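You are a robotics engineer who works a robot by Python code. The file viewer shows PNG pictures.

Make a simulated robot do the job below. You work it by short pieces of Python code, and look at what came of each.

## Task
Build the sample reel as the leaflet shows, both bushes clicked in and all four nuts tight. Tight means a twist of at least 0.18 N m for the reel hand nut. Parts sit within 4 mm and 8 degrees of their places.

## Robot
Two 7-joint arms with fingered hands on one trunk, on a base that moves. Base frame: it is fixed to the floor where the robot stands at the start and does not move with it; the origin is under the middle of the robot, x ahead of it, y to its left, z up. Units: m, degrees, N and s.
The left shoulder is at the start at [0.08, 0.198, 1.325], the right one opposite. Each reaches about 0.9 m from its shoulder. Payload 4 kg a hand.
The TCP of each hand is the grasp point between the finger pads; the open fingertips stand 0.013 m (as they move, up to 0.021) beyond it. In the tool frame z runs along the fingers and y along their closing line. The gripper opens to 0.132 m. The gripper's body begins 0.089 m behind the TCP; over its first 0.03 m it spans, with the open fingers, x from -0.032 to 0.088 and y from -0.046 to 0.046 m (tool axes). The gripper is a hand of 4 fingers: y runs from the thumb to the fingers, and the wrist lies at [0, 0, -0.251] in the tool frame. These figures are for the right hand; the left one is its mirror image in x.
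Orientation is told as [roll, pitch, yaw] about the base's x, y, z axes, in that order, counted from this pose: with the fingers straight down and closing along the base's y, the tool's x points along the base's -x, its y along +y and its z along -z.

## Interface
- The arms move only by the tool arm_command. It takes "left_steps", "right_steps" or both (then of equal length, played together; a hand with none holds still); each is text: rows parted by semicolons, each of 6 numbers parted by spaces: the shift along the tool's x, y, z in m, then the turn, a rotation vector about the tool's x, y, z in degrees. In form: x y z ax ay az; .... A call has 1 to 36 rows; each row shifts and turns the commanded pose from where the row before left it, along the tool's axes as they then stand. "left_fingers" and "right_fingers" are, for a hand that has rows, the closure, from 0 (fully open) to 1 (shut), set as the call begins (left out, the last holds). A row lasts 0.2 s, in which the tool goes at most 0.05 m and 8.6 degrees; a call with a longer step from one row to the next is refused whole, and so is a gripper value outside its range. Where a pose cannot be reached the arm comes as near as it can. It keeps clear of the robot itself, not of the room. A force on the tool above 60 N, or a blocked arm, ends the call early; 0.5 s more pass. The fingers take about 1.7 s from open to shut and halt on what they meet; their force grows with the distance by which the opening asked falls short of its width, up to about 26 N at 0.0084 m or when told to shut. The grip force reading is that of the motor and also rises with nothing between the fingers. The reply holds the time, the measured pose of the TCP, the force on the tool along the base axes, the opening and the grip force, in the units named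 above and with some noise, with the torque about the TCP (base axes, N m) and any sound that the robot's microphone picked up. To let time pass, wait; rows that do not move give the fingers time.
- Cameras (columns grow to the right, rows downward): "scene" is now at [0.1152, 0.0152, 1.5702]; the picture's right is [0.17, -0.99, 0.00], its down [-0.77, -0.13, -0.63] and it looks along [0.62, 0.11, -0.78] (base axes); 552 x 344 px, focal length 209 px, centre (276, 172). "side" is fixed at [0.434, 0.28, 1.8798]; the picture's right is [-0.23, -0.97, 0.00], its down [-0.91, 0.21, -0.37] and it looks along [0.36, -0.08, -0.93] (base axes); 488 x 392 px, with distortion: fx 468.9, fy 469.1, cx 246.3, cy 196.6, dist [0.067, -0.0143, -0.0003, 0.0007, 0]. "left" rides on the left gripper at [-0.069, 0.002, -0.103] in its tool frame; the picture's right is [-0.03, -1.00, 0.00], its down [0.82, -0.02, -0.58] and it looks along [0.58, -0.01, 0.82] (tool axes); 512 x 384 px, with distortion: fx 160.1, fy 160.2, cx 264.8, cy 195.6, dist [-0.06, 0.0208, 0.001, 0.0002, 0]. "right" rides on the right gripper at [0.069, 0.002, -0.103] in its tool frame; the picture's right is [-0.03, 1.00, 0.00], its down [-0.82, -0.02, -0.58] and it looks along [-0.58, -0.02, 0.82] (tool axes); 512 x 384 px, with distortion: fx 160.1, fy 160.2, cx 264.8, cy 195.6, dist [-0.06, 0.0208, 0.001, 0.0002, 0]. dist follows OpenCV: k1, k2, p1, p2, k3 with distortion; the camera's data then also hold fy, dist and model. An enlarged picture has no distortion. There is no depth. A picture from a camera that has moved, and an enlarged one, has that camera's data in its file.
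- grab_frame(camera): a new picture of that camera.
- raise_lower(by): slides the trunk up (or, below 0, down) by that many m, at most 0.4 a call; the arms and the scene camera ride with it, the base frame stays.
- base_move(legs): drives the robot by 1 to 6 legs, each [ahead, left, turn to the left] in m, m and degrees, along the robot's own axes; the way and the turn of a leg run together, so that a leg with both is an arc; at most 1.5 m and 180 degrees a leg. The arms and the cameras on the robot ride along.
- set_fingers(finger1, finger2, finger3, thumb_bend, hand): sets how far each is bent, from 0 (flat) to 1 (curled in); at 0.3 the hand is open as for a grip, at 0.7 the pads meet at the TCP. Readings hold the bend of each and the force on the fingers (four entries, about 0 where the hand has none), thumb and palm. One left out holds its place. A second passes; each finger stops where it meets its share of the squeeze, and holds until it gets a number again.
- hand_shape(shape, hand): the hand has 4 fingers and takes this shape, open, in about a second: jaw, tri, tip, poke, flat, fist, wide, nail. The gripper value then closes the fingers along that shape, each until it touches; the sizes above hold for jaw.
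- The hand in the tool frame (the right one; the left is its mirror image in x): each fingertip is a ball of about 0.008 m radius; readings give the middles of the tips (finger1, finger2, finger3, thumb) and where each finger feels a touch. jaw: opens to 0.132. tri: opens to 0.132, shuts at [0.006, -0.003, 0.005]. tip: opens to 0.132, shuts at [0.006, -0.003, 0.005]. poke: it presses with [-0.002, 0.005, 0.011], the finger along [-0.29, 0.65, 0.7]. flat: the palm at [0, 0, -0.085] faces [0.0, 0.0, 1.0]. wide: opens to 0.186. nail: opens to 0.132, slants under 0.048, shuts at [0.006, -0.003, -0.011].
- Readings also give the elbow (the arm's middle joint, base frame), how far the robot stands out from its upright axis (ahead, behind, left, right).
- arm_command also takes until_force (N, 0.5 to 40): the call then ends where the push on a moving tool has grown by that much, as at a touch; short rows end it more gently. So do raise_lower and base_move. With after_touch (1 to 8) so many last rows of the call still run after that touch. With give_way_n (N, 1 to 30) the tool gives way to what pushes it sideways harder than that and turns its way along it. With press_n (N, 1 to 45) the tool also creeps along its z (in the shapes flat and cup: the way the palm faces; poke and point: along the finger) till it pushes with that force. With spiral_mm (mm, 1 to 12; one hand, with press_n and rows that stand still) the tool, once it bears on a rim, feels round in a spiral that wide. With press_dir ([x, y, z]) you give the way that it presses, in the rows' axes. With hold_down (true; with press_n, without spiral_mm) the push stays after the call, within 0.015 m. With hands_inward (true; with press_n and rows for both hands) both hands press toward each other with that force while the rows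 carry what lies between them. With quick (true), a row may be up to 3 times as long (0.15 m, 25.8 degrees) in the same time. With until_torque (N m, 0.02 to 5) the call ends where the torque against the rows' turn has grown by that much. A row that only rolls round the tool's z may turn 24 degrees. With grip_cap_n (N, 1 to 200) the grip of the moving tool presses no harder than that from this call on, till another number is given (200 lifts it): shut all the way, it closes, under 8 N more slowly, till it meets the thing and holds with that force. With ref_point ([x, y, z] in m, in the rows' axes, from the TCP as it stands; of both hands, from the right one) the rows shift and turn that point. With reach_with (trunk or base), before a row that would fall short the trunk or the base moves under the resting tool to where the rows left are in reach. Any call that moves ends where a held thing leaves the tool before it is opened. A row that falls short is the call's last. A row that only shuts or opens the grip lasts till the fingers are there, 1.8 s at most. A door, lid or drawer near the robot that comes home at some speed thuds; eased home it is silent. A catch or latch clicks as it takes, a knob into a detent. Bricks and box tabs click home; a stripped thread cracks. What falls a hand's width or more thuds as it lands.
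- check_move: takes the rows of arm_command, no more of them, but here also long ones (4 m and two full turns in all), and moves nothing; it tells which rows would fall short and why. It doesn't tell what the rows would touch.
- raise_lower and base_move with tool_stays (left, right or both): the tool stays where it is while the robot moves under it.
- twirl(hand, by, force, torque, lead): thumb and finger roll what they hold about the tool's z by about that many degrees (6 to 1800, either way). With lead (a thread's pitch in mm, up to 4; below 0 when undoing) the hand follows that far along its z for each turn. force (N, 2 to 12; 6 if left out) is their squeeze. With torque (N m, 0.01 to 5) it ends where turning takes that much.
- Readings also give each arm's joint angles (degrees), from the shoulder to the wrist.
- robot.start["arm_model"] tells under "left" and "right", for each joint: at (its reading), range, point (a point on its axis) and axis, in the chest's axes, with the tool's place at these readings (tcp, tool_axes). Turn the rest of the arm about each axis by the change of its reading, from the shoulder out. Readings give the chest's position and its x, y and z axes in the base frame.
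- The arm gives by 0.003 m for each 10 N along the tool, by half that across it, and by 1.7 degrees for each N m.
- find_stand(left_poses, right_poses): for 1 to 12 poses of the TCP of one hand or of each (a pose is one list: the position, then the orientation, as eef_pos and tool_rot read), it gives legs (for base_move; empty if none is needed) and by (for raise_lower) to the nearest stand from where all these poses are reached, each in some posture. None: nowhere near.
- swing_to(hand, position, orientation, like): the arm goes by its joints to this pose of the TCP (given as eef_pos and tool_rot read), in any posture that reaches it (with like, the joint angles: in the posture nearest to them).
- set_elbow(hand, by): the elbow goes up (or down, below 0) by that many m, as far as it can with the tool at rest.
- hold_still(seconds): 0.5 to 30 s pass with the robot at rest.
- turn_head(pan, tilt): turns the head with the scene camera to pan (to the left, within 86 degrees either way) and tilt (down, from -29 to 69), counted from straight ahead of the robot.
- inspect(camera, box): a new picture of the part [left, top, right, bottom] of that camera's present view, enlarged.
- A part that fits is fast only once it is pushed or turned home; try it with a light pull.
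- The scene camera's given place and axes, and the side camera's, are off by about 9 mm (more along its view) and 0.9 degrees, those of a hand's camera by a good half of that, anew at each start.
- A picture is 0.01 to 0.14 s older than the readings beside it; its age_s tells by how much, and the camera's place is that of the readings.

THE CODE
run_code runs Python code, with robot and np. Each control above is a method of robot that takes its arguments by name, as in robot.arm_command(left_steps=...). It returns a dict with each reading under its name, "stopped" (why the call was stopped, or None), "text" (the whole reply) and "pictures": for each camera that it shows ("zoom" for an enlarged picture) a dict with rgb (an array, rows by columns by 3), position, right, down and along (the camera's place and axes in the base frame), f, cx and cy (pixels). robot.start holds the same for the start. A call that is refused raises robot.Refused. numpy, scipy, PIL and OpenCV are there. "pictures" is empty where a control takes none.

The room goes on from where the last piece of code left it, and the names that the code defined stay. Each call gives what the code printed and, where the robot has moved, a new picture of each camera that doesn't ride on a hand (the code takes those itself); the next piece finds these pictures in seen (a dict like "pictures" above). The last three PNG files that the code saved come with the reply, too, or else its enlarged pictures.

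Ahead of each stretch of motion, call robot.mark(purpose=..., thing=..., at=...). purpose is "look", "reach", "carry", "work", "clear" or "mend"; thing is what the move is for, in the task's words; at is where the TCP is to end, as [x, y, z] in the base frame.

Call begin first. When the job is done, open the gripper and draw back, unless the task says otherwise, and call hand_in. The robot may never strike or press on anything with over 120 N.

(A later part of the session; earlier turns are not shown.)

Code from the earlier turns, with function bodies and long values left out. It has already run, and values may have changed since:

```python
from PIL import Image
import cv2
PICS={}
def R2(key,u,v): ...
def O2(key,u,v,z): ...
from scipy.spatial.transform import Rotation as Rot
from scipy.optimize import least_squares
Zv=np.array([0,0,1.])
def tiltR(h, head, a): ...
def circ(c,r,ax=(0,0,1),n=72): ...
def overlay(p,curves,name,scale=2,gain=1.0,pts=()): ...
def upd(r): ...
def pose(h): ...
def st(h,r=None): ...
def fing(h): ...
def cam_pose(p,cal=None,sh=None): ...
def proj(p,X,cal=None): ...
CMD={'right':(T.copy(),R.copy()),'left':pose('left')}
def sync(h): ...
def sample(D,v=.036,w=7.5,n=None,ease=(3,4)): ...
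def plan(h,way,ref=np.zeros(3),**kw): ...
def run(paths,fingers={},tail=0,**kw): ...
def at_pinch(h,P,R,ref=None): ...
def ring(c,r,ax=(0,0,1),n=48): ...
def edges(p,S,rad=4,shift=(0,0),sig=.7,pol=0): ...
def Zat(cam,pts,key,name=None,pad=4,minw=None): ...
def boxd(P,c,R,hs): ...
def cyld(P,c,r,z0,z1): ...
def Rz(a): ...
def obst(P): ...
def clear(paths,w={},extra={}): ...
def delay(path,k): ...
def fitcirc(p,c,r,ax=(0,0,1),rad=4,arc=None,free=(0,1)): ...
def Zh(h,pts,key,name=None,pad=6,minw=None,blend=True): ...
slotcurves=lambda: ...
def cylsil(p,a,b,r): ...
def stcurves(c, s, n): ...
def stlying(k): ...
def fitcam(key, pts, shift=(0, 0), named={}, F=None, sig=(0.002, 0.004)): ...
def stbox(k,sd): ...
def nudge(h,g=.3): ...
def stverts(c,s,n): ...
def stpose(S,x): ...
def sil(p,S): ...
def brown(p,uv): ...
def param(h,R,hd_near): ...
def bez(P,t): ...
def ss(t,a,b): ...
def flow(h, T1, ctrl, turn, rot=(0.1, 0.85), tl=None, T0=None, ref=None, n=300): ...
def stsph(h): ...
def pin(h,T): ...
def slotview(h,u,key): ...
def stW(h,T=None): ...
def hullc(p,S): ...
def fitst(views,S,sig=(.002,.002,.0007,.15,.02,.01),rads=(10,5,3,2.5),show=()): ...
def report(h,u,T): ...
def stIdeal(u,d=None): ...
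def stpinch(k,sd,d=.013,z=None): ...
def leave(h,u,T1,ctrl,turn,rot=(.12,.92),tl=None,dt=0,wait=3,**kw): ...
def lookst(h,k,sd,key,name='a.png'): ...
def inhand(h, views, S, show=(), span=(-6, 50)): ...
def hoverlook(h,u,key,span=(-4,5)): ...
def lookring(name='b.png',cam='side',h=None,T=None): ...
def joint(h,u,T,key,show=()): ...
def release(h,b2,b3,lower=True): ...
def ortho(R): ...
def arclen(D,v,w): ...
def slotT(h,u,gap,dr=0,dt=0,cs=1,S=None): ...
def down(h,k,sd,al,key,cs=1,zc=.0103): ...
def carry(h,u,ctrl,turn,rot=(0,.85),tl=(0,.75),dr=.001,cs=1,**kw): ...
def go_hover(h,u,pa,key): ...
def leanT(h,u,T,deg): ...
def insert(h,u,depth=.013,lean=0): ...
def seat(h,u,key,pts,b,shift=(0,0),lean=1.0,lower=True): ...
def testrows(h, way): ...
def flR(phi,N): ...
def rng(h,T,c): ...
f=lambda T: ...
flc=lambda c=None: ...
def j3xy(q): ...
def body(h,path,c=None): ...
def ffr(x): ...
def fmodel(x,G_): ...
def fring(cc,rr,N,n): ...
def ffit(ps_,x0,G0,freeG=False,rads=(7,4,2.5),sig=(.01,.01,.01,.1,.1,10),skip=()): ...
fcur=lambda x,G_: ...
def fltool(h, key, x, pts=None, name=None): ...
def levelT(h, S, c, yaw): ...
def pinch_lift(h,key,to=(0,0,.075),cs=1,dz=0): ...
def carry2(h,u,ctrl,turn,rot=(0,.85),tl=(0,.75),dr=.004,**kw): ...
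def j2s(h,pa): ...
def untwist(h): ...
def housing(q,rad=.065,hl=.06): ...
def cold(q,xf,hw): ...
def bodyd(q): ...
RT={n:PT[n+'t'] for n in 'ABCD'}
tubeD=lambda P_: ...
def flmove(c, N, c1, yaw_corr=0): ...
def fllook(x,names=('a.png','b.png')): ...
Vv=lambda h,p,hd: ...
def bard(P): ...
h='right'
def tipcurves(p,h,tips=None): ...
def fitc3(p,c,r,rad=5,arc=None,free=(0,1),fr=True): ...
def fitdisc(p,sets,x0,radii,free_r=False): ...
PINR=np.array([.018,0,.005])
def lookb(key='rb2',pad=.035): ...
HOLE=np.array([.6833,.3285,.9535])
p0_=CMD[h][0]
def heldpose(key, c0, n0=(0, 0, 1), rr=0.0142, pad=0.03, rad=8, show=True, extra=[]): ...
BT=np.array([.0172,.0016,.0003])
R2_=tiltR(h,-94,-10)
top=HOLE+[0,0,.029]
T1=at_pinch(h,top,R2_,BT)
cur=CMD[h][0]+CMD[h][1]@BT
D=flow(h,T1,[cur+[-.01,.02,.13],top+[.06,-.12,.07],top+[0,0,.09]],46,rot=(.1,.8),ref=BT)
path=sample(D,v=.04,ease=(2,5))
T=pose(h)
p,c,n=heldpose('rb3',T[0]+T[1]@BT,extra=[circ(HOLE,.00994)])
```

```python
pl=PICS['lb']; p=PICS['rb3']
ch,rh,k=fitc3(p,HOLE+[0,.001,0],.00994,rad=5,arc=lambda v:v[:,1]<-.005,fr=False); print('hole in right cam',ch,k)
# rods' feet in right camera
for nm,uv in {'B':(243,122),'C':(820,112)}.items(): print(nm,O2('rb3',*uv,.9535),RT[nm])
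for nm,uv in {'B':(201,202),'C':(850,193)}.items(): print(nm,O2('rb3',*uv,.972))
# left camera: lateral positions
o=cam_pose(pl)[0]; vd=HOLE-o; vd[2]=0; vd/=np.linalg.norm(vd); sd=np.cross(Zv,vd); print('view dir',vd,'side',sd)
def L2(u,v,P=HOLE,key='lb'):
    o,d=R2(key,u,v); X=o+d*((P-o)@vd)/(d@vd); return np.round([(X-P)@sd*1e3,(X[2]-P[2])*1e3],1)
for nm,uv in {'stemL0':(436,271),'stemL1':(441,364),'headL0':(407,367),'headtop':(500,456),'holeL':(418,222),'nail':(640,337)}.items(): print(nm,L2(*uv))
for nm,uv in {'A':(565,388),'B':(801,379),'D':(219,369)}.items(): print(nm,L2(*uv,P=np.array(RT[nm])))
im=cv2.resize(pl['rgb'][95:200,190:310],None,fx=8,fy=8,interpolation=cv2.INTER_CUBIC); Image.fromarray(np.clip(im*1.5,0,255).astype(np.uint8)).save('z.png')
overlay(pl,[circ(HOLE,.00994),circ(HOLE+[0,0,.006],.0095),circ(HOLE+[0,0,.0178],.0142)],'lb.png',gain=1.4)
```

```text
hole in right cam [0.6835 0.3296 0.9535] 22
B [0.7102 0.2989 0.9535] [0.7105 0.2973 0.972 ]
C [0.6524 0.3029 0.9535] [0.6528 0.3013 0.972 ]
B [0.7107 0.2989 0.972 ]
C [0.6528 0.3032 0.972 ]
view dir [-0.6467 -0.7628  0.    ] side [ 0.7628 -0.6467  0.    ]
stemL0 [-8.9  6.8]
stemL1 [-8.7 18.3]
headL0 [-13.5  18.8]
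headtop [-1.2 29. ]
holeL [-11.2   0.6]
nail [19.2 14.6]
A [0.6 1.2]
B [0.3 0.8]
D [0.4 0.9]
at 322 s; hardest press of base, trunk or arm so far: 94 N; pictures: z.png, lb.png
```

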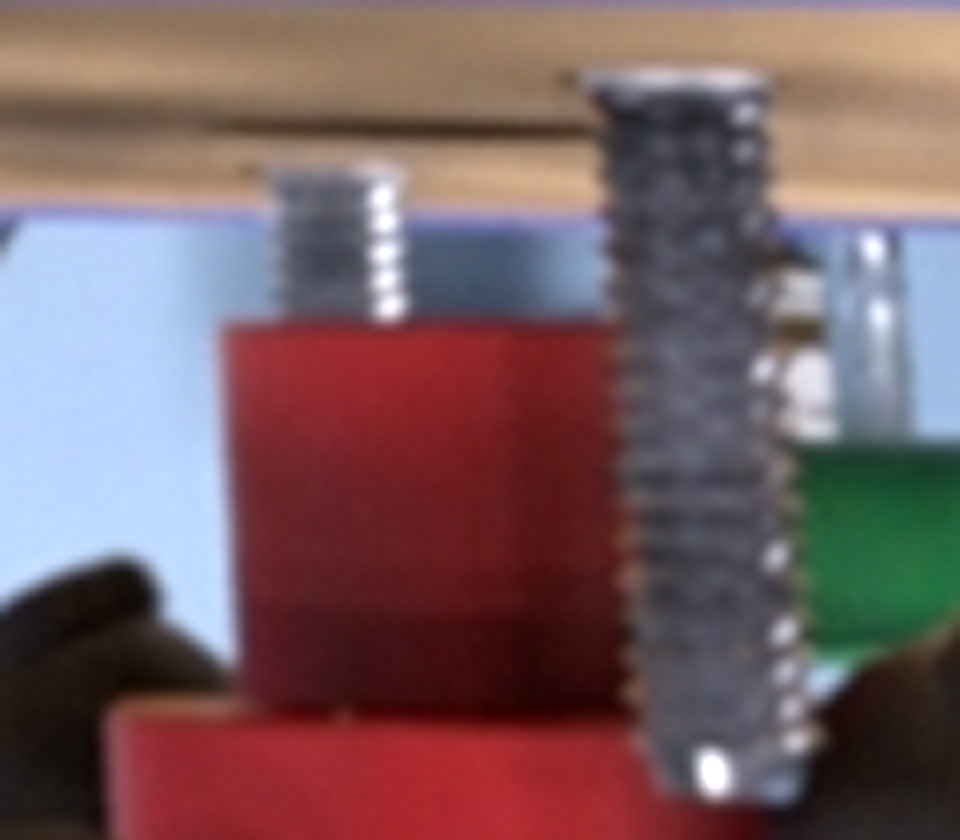

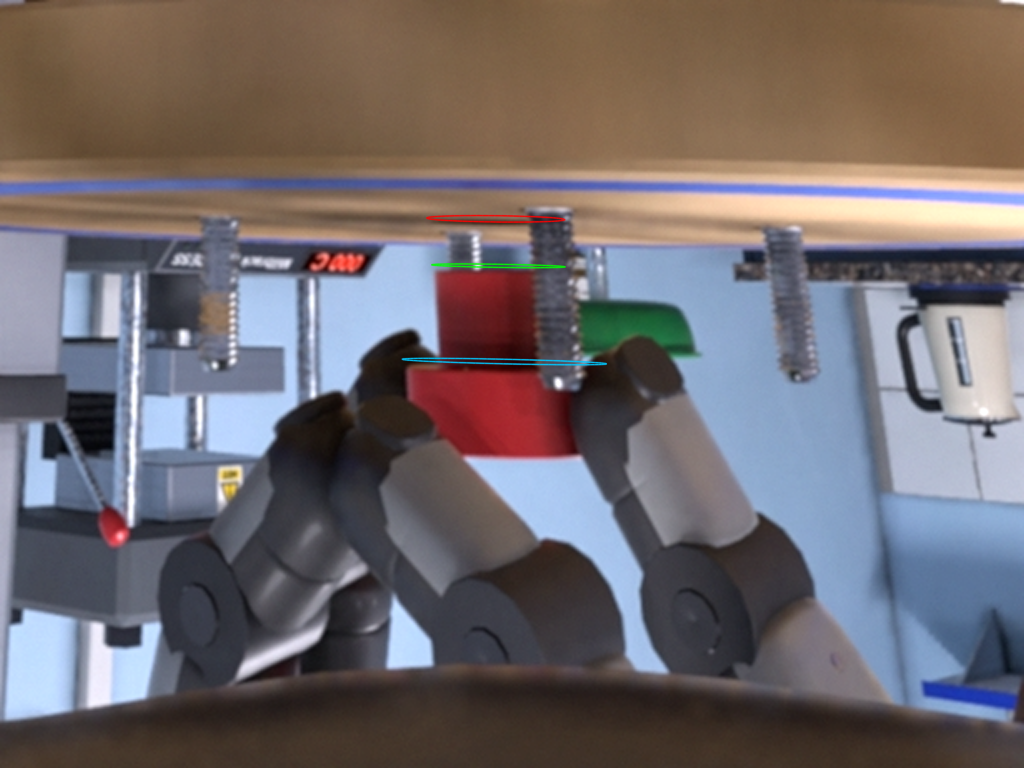

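```python
robot.mark(purpose='carry',thing='red bush',at=list(CMD[h][0]+[0,.001,-.013]))
p0_,R_=CMD[h]
path=[CMD[h]]+[(p0_+np.array(d)*1e-3,R_) for d in [(.1,.8,-1.5),(.1,1,-4),(.1,1,-6.5),(.1,1,-9),(.1,1,-11),(.1,1,-12.7)]]
r=run({h:path},until_force=4); fing(h)
T=pose(h)
p,c,n=heldpose('rb3',T[0]+T[1]@BT,extra=[circ(HOLE,.00994)])
def lookL(P=HOLE,w=.04,key='lb',name='lb.png'): return Zh('left',np.array([P+[w,-w,-.005],P+[-w,w,.04],P+[w,-w,.04],P+[-w,w,-.005]]),key,name)
pl=lookL()
```

```text
right t 324.1 pos [0.6857, 0.3454, 0.9788] rot [0.2, -10.3, 86.2] F [-0.2, 0.3, 1.2] M [-0.03, -0.04, -0.01] w 0.0139 gf 12.0 q [-44.6, -8.8, 73.6, 43.6, 51.1, -125.4, -85.9] stopped: stopped in row 6 (right hand): the force on the tool changed by as much as was asked; the commanded pose now lies on the row's line, as far along as the tool got
   err mm [-0.4741 -0.8339  5.7178] deg [0.3127 0.176  0.2352] rows 6
TEXT: ["right joints allow a turn about the tool's z of: [260.0, -100.0]", 'hardest press of base, trunk or arm so far: 94 N', 'stops so far: 3', "stopped in row 6 (right hand): the force on the tool changed by as much as was asked; the commanded pose now lies on the row's line, as far along as the tool got"]
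right tips [[0.0182, 0.02, 0.0041], [-0.0174, 0.0034, 0.0038], [-0.0186, -0.0056, 0.0038], [0.018, -0.0178, 0.0042]] ff [11.7, 0.0, 0.0, 0.0, 11.5, 0.0] bend [0.63, 0.72, 0.71, 0.64] [('right_touch', [[0.0185, 0.0143, 0.0045], None, None, [0.0182, -0.0135, 0.0054]])]
top [0.6837 0.3305 0.9755] tilt deg [1.8482 1.3942] inl 68 tool [0.0158 0.0016 0.0008] [-0.2039 -0.0277 -0.9786]
at 324 s; hardest press of base, trunk or arm so far: 94 N; pictures: scene, side, rb.png, lb.png
```

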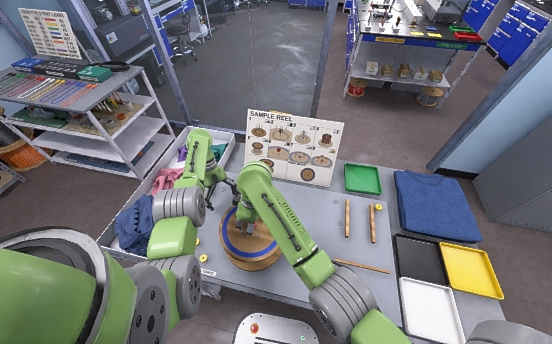

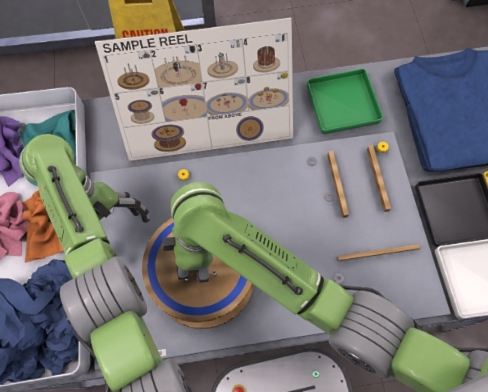

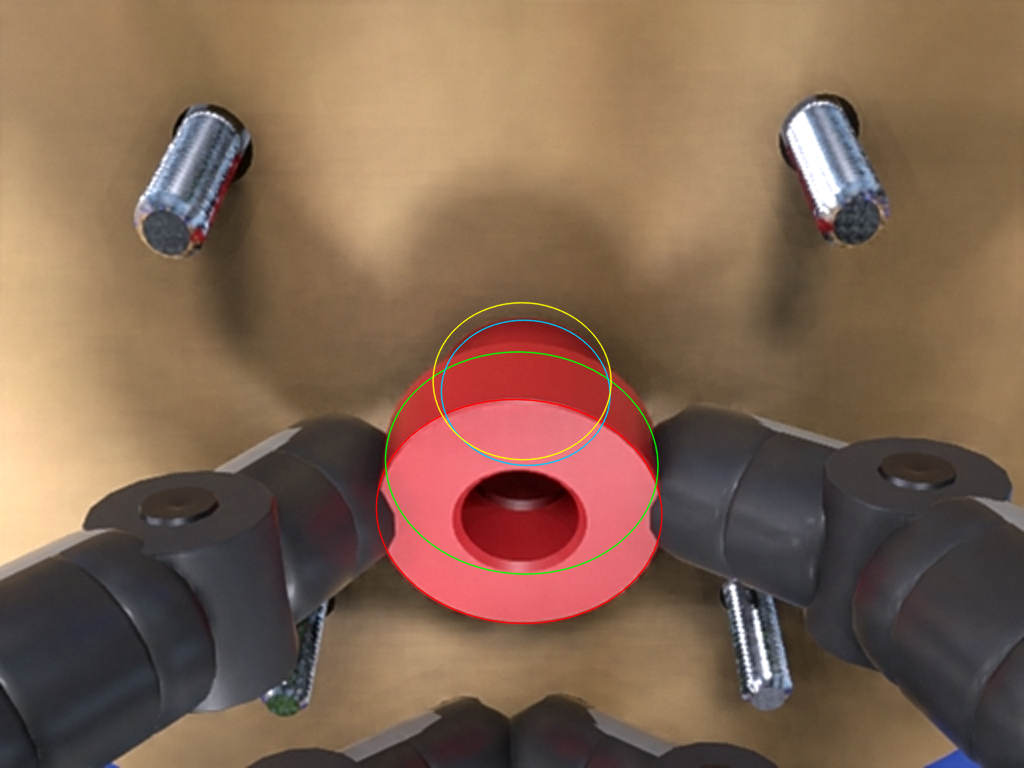

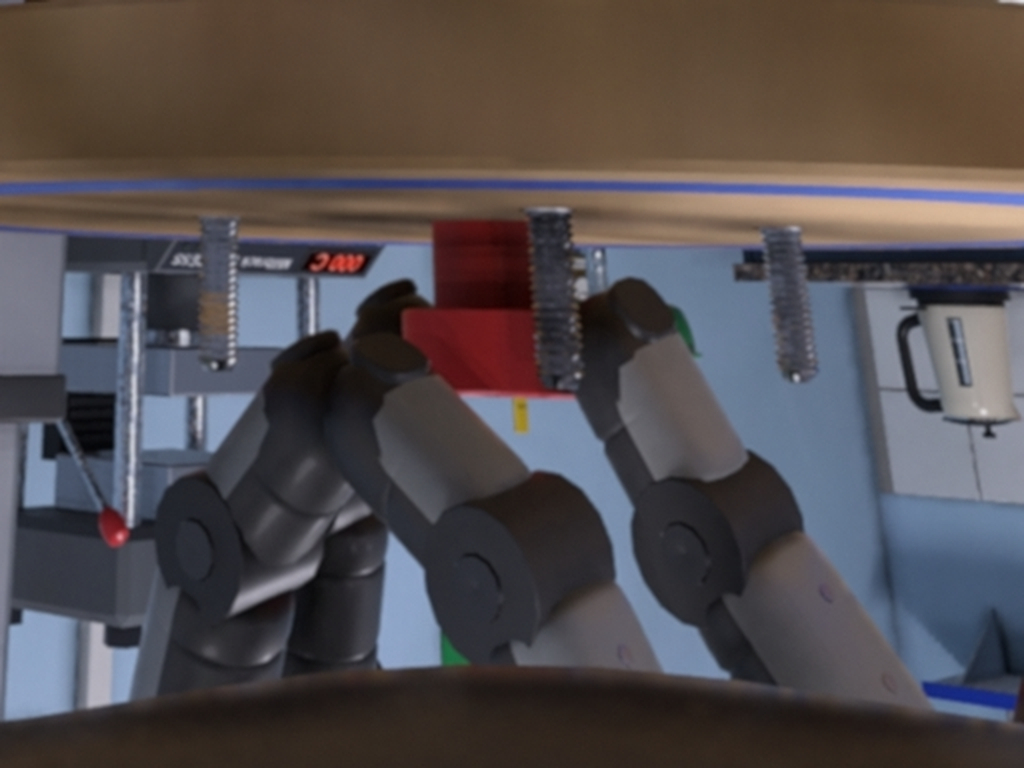

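```python
robot.mark(purpose='work',thing='red bush',at=list(CMD[h][0]+[0,0,-.006]))
dn=list(CMD[h][1].T@[0,0,-1.])
r=run({h:[CMD[h]]*3},press_n=8,spiral_mm=2,press_dir=dn); fing(h)
T=pose(h)
p,c,n=heldpose('rb3',T[0]+T[1]@BT,extra=[circ(HOLE,.00994)]); pl=lookL()
```

```text
right t 328.1 pos [0.6877, 0.3475, 0.97] rot [-0.4, -5.7, 85.8] F [-1.4, 0.0, 0.9] M [-0.01, 0.01, -0.01] w 0.0139 gf 12.4 q [-46.5, -4.7, 71.7, 39.5, 48.4, -127.0, -83.6] stopped: stopped in row 2 (right hand): it sank and bears again, or is held from two sides; the commanded pose is now the measured one
   err mm [ 2.   2.1 -8.8] deg [-4.6302 -0.272  -0.4833] rows 2
TEXT: ["right joints allow a turn about the tool's z of: [260.0, -110.0]", 'the right tool went since the first touch: [0.0018, 0.0007, -0.007]', 'hardest press of base, trunk or arm so far: 94 N', 'stops so far: 3', 'stopped in row 2 (right hand): it sank and bears again, or is held from two sides; the commanded pose is now the measured one']
right tips [[0.0182, 0.02, 0.0041], [-0.0174, 0.0034, 0.0038], [-0.0186, -0.0056, 0.0038], [0.018, -0.0178, 0.0042]] ff [12.0, 0.0, 0.0, 0.0, 11.6, 0.0] bend [0.63, 0.72, 0.71, 0.64] [('right_touch', [[0.0185, 0.0142, 0.0044], None, None, [0.0187, -0.0128, 0.005]])]
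top [0.6852 0.3313 0.968 ] tilt deg [2.0822 1.4191] inl 69 tool [0.0161 0.0015 0.0008] [-0.1259 -0.0421 -0.9911]
at 328 s; hardest press of base, trunk or arm so far: 94 N; pictures: scene, side, rb.png, lb.png
```

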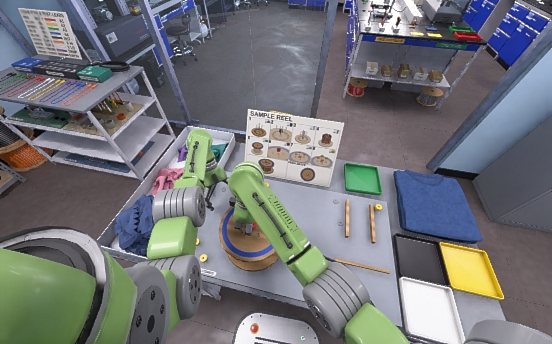

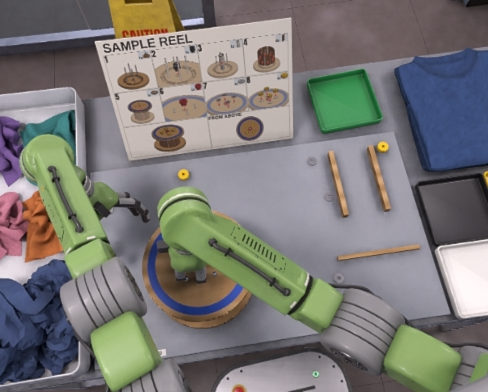

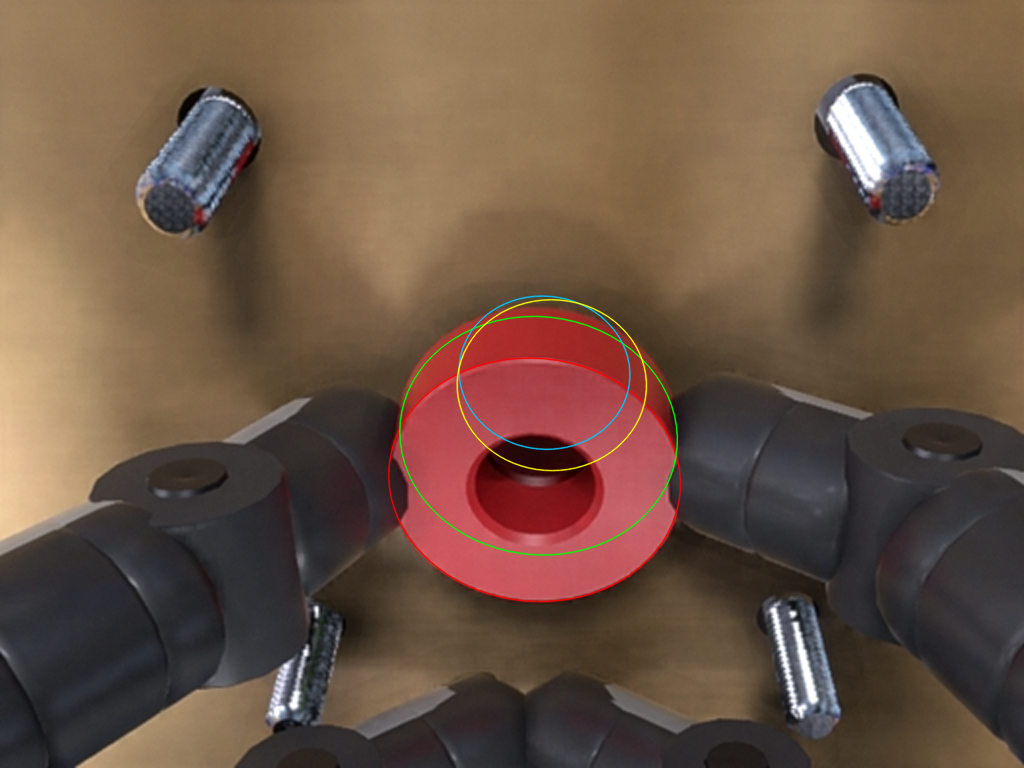

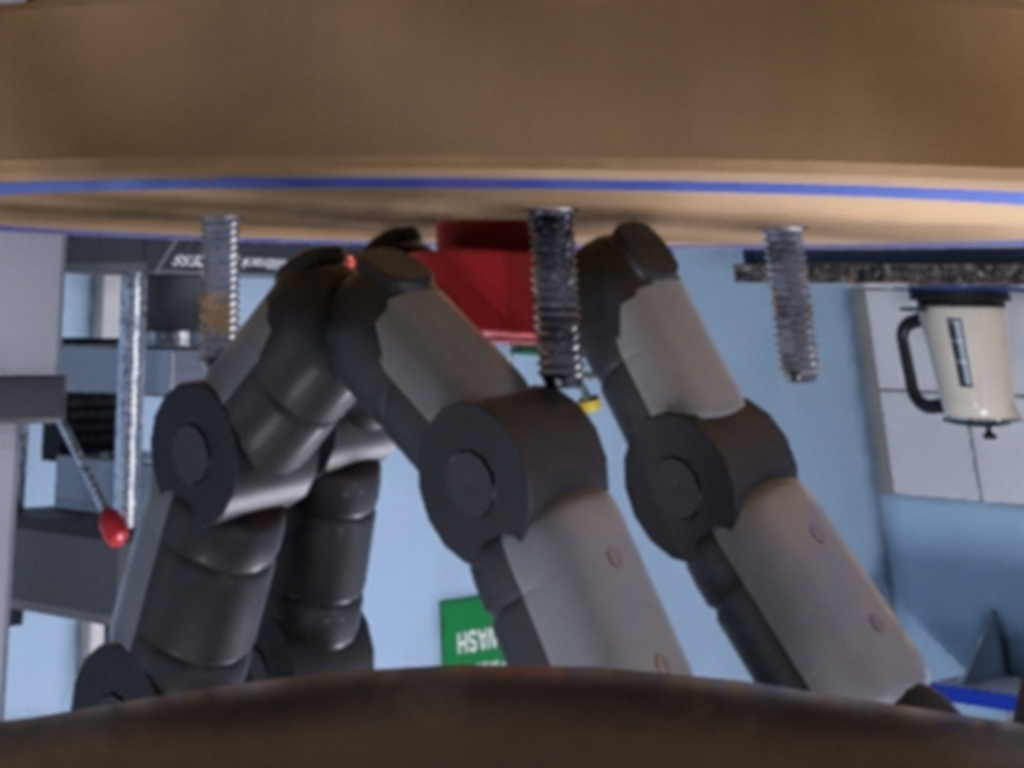

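```python
r=upd(robot.set_fingers(finger1=0.58,thumb_bend=0.585,hand='right')); st(h); fing(h)
pl=lookL(name=None)
T=pose(h); p,c,n=heldpose('rb3',c,extra=[circ(HOLE,.00994)])
```

```text
right t 329.1 pos [0.6877, 0.3476, 0.9701] rot [-0.4, -5.7, 85.8] F [0.0, 0.2, 0.1] M [0.01, 0.01, -0.01] w 0.0419 gf 0.1 q [-46.5, -4.8, 71.7, 39.5, 48.4, -127.0, -83.6] stopped: None
right tips [[0.0181, 0.0286, 0.0048], [-0.0174, 0.0034, 0.0038], [-0.0186, -0.0056, 0.0038], [0.0184, -0.0281, 0.0054]] ff [0.3, 0.0, 0.1, 0.1, 0.1, 0.0] bend [0.57, 0.72, 0.71, 0.57] [('right_touch', [[0.0185, 0.0142, 0.0044], None, None, [0.0187, -0.0128, 0.005]])]
top [0.6845 0.3287 0.9708] tilt deg [-12.9588  -1.9175] inl 40 tool [ 0.0185  0.002  -0.0021] [-0.0466  0.2156 -0.9754]
at 329 s; hardest press of base, trunk or arm so far: 94 N; pictures: scene, side, rb.png
```

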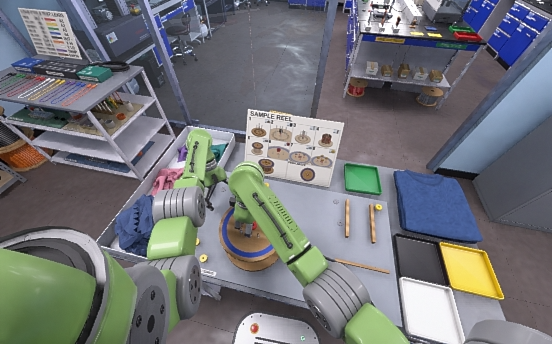

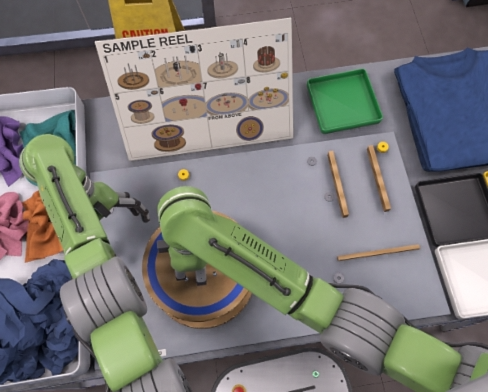

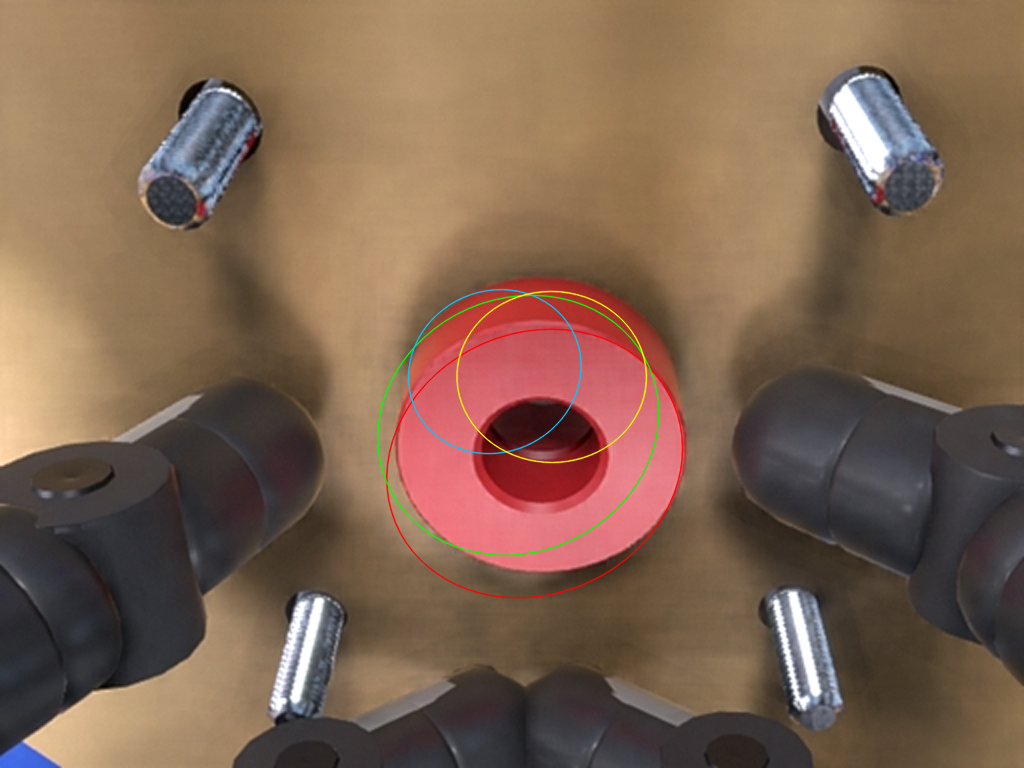

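```python
p=PICS['rb3']; c,r_,k=fitc3(p,[.6845,.3298,.966],.0142,rad=8,free=(0,1,2),fr=False); print(c,k)
pl=PICS['lb']; print('left',L2(500,325))
Image.fromarray(cv2.resize(pl['rgb'],None,fx=2,fy=2,interpolation=cv2.INTER_CUBIC)).save('lb0.png')
T=p['T']; d=c-(T[0]+T[1]@PINR); print('offset',d)
d[2]=.0155
p0_,R_=CMD[h]
path=[CMD[h]]+[(p0_+d*np.array([a,a,b]),R_) for a,b in [(0,.2),(.3,.6),(.8,.9),(1,1)]]
r=run({h:path})
r=upd(robot.set_fingers(finger1=0.685,thumb_bend=0.69,hand='right')); st(h); fing(h)
pl=lookL()
p=Zh(h,np.array([c+[a*.03,b*.03,0] for a in(1,-1) for b in (1,-1)]),'rb3','rb.png')
```

```text
[0.6846 0.3303 0.9653] 55
left [-0.2 13.5]
offset [-0.002   0.0005  0.0015]
right t 330.2 pos [0.6842, 0.3462, 0.9846] rot [-0.4, -5.7, 85.8] F [0.5, -0.1, -0.1] M [-0.05, 0.02, 0.02] w 0.0419 gf 0.1 q [-46.7, -5.2, 74.4, 38.8, 50.1, -129.6, -81.7] stopped: None
   err mm [-1.4787 -1.8079 -0.9   ] deg [0. 0. 0.] rows 4
TEXT: ["right joints allow a turn about the tool's z of: [260.0, -110.0]", 'hardest press of base, trunk or arm so far: 94 N', 'stops so far: 3']
right t 331.5 pos [0.6842, 0.3462, 0.9844] rot [-0.4, -5.7, 85.8] F [0.6, -0.6, 0.6] M [0.02, 0.0, -0.01] w 0.0136 gf 0.0 q [-46.7, -5.2, 74.4, 38.8, 50.1, -129.6, -81.7] stopped: None
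right tips [[0.0176, 0.0183, 0.0059], [-0.0174, 0.0034, 0.0038], [-0.0186, -0.0056, 0.0038], [0.0182, -0.01, 0.0066]] ff [0.0, 0.1, 0.1, 0.1, 0.0, 0.0] bend [0.64, 0.72, 0.71, 0.69] [('right_touch', [[0.0185, 0.0142, 0.0044], None, None, [0.0187, -0.0128, 0.005]])]
at 331 s; hardest press of base, trunk or arm so far: 94 N; pictures: scene, side, lb0.png, lb.png, rb.png
```

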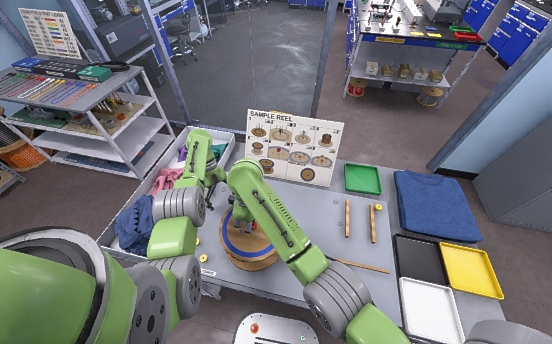

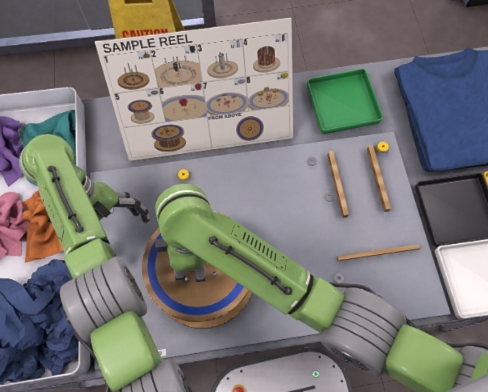

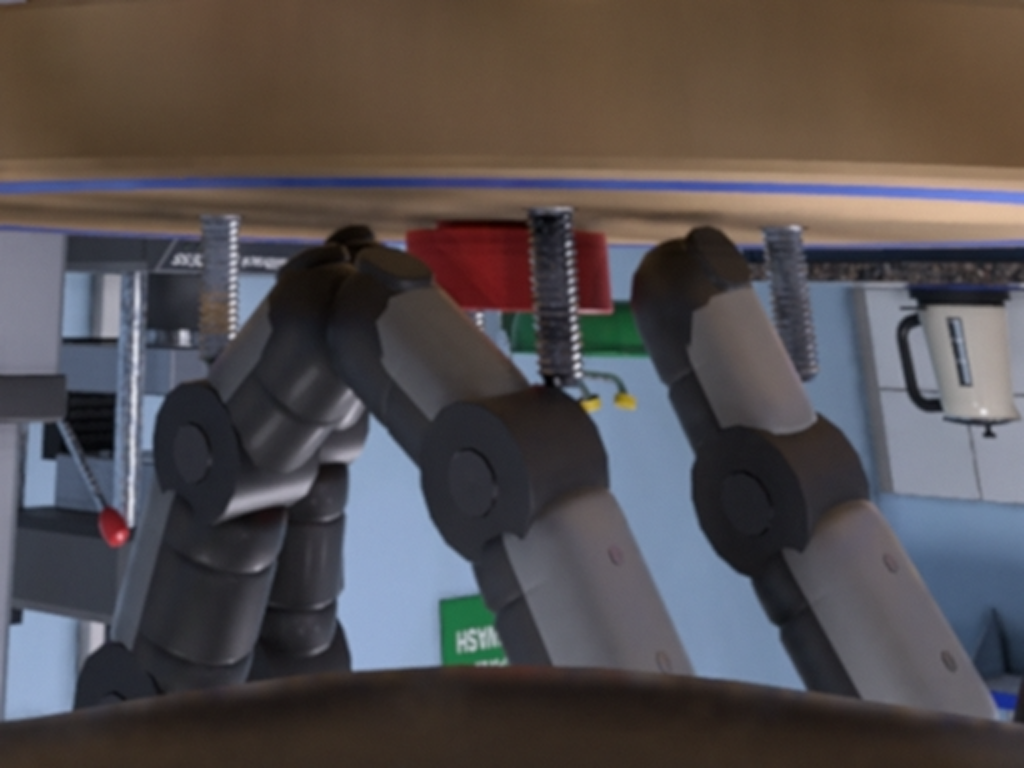

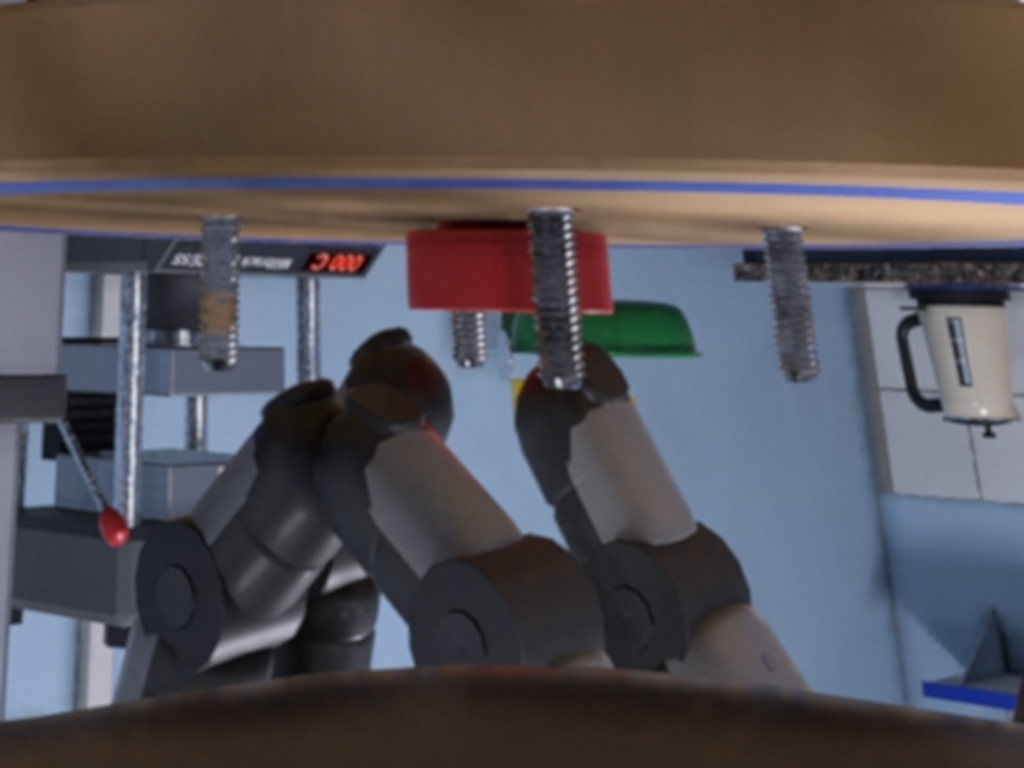

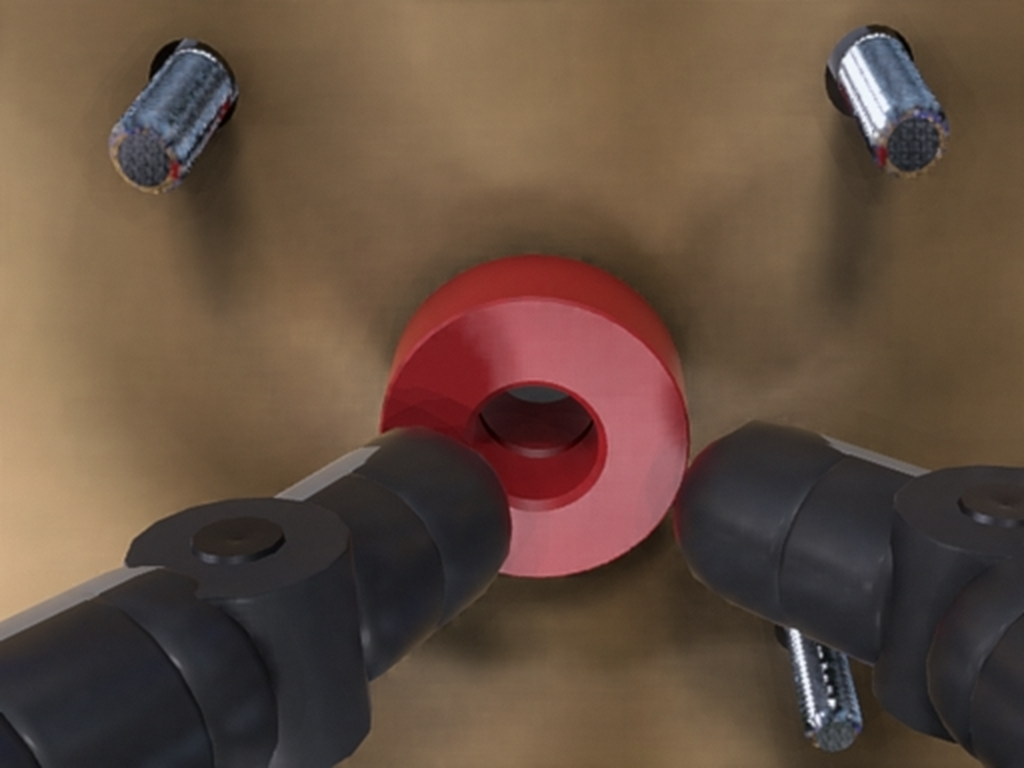

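```python
r=upd(robot.set_fingers(finger1=0.69,hand='right')); st(h); fing(h)
p=Zh(h,np.array([c+[a*.03,b*.03,0] for a in(1,-1) for b in (1,-1)]),'rb3','rb.png')
c,r_,k=fitc3(p,c,.0142,rad=8,free=(0,1),fr=False); print(c,k,'offset',c-(p['T'][0]+p['T'][1]@PINR))
```

```text
right t 332.4 pos [0.6842, 0.3462, 0.9844] rot [-0.4, -5.7, 85.8] F [-0.2, -0.5, 0.0] M [-0.01, 0.02, -0.01] w 0.0049 gf 0.1 q [-46.7, -5.2, 74.4, 38.8, 50.1, -129.6, -81.7] stopped: None
right tips [[0.0185, 0.0105, 0.0046], [-0.0174, 0.0034, 0.0038], [-0.0186, -0.0056, 0.0038], [0.0182, -0.01, 0.0066]] ff [0.1, 0.1, 0.0, 0.1, 0.0, 0.0] bend [0.69, 0.72, 0.71, 0.69] [('right_touch', [[0.0185, 0.0142, 0.0044], None, None, [0.0187, -0.0128, 0.005]])]
[0.6844 0.3301 0.9653] 37 offset [ 0.0002  0.0002 -0.0135]
at 332 s; hardest press of base, trunk or arm so far: 94 N; pictures: scene, side, rb.png
```

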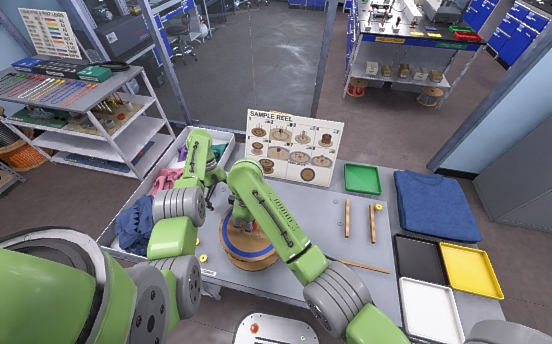

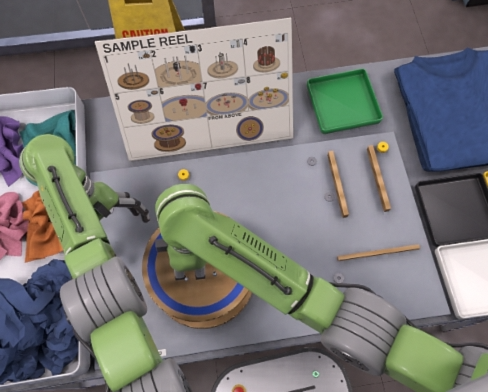

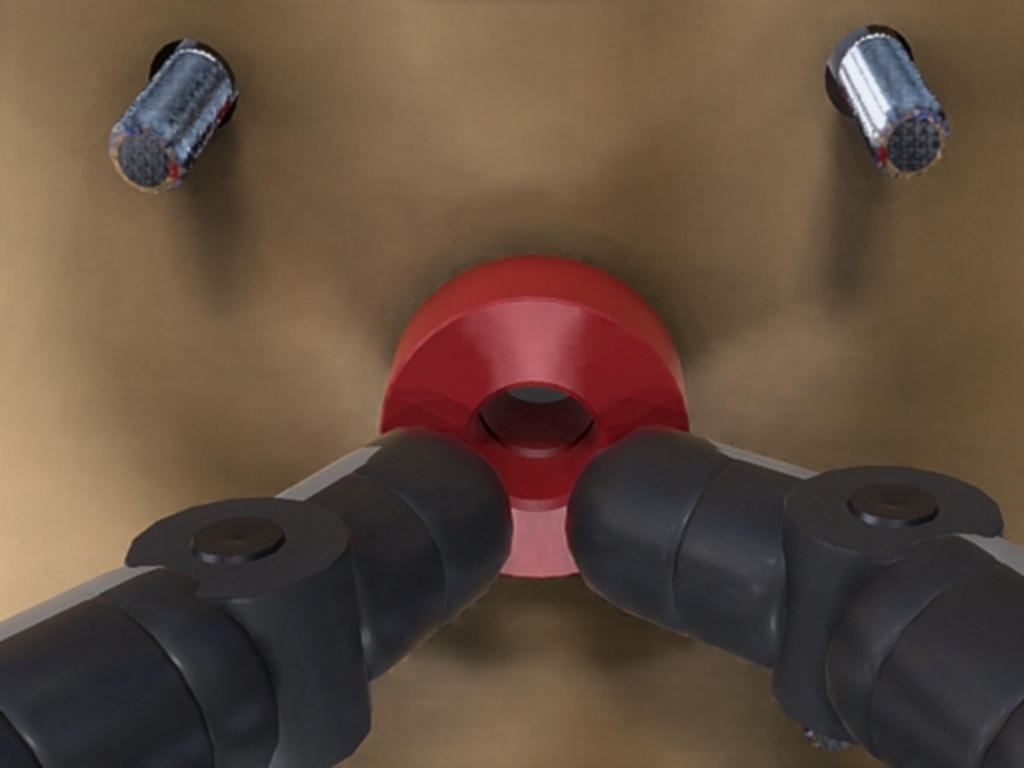

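```python
robot.mark(purpose='work',thing='red bush',at=list(CMD[h][0]+[0,0,-.006]))
sync(h); p0_,R_=CMD[h]
path=[CMD[h]]+[(p0_+[0,0,-z*1e-3],R_) for z in (2,3.5,5,6.2,7.4,8.6,9.8,11,12,13)]
r=run({h:path},until_force=16); fing(h)
pl=lookL()
```

```text
right t 335.3 pos [0.6871, 0.3467, 0.9797] rot [-0.5, -5.3, 85.7] F [0.9, 0.6, 2.5] M [-0.06, -0.02, 0.0] w 0.0042 gf 1.0 q [-46.9, -4.6, 73.4, 38.5, 49.1, -128.9, -82.0] stopped: stopped in row 10 (right hand): the force on the tool changed by as much as was asked; the commanded pose now lies on the row's line, as far along as the tool got
   err mm [2.9 0.5 8.3] deg [-0.4063 -0.0696 -0.1096] rows 10
TEXT: ["right joints allow a turn about the tool's z of: [260.0, -110.0]", 'heard: snap', 'hardest press of base, trunk or arm so far: 94 N', 'stops so far: 3', "stopped in row 10 (right hand): the force on the tool changed by as much as was asked; the commanded pose now lies on the row's line, as far along as the tool got"]
right tips [[0.0176, 0.0087, 0.0052], [-0.0174, 0.0034, 0.0038], [-0.0186, -0.0056, 0.0038], [0.0193, -0.0102, 0.0057]] ff [1.3, 0.0, 0.1, 0.0, 1.2, 0.0] bend [0.69, 0.72, 0.71, 0.69] [('right_touch', [[0.0233, 0.0078, 0.0138], None, None, [0.0241, -0.0111, 0.0137]])]
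at 335 s; hardest press of base, trunk or arm so far: 94 N; pictures: scene, side, lb.png
```

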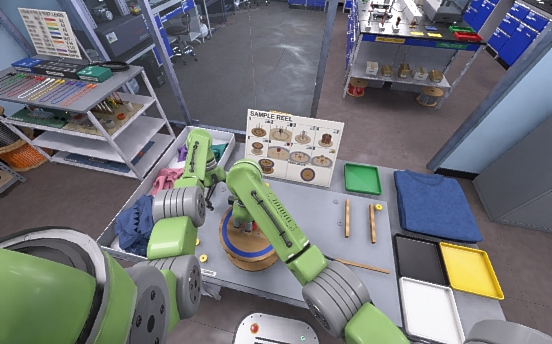

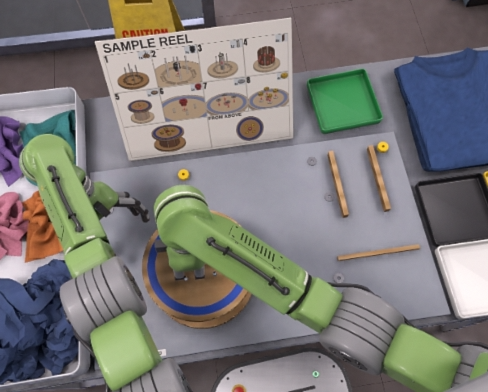

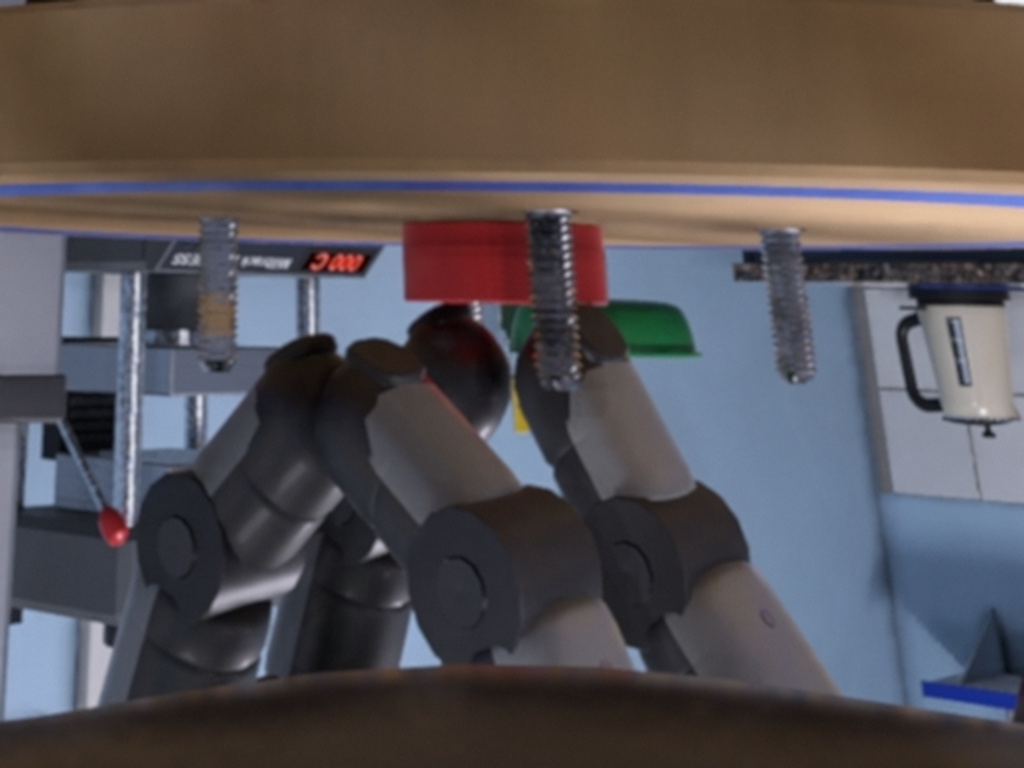

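```python
p0_,R_=CMD[h]
r=run({h:[CMD[h],(p0_+[0,0,.002],R_)]})
r=upd(robot.set_fingers(finger1=0.58,thumb_bend=0.585,hand='right')); fing(h)
p=Zh(h,np.array([c+[a*.03,b*.03,0] for a in(1,-1) for b in (1,-1)]),'rb3')
c,r_,k=fitc3(p,[c[0],c[1],.964],.0142,rad=8,free=(0,1),fr=False); d=c-(p['T'][0]+p['T'][1]@PINR); print(c,k,'offset',d)
Pn=CMD[h][0]+CMD[h][1]@PINR+[d[0],d[1],-.0105]
T1=at_pinch(h,Pn,tiltR(h,-94,-9),PINR)
r=run({h:plan(h,[T1],ref=PINR,v=.005,w=2,ease=(1,2))}); fing(h)
pl=lookL()
p=Zh(h,np.array([c+[a*.03,b*.03,0] for a in(1,-1) for b in (1,-1)]),'rb3','rb.png')
```

```text
right t 336.2 pos [0.6845, 0.3471, 0.9811] rot [-0.7, -5.4, 85.8] F [-0.6, -1.0, 0.0] M [0.0, 0.03, 0.0] w 0.0044 gf 0.0 q [-46.9, -5.0, 73.8, 38.8, 49.3, -129.0, -81.9] stopped: stopped in row 1 (right hand): the held thing left the tool; the commanded pose is now the measured one
   err mm [-2.6  0.4 -0.6] deg [ 0.085  -0.206   0.0814] rows 1
TEXT: ["right joints allow a turn about the tool's z of: [260.0, -110.0]", 'hardest press of base, trunk or arm so far: 94 N', 'stops so far: 3', 'stopped in row 1 (right hand): the held thing left the tool; the commanded pose is now the measured one']
right tips [[0.0184, 0.0232, 0.0047], [-0.0174, 0.0034, 0.0038], [-0.0186, -0.0056, 0.0038], [0.0182, -0.0277, 0.0051]] ff [0.0, 0.1, 0.0, 0.0, 0.1, 0.1] bend [0.61, 0.72, 0.71, 0.59] [('right_touch', [[0.0233, 0.0078, 0.0138], None, None, [0.0241, -0.0111, 0.0137]])]
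[0.6843 0.33   0.964 ] 48 offset [ 0.0003  0.0002 -0.0106]
right t 338.8 pos [0.6862, 0.3457, 0.9713] rot [0.3, -8.9, 86.1] F [0.3, -0.7, 1.7] M [-0.04, 0.01, -0.01] w 0.0423 gf 0.8 q [-45.2, -7.6, 72.7, 42.0, 50.0, -125.1, -85.7] stopped: None
   err mm [ 1.416  -1.1556 -0.3829] deg [-0.0793  0.3025  0.1467] rows 4
TEXT: ["right joints allow a turn about the tool's z of: [260.0, -100.0]", 'hardest press of base, trunk or arm so far: 94 N', 'stops so far: 3']
right tips [[0.0182, 0.0291, 0.0042], [-0.0174, 0.0034, 0.0038], [-0.0186, -0.0056, 0.0038], [0.0182, -0.0277, 0.0051]] ff [0.6, 0.1, 0.0, 0.0, 0.4, 0.0] bend [0.57, 0.72, 0.71, 0.59] [('right_touch', [[0.0226, 0.0298, 0.0146], None, None, [0.0227, -0.0306, 0.0141]])]
at 339 s; hardest press of base, trunk or arm so far: 94 N; pictures: scene, side, lb.png, rb.png
```

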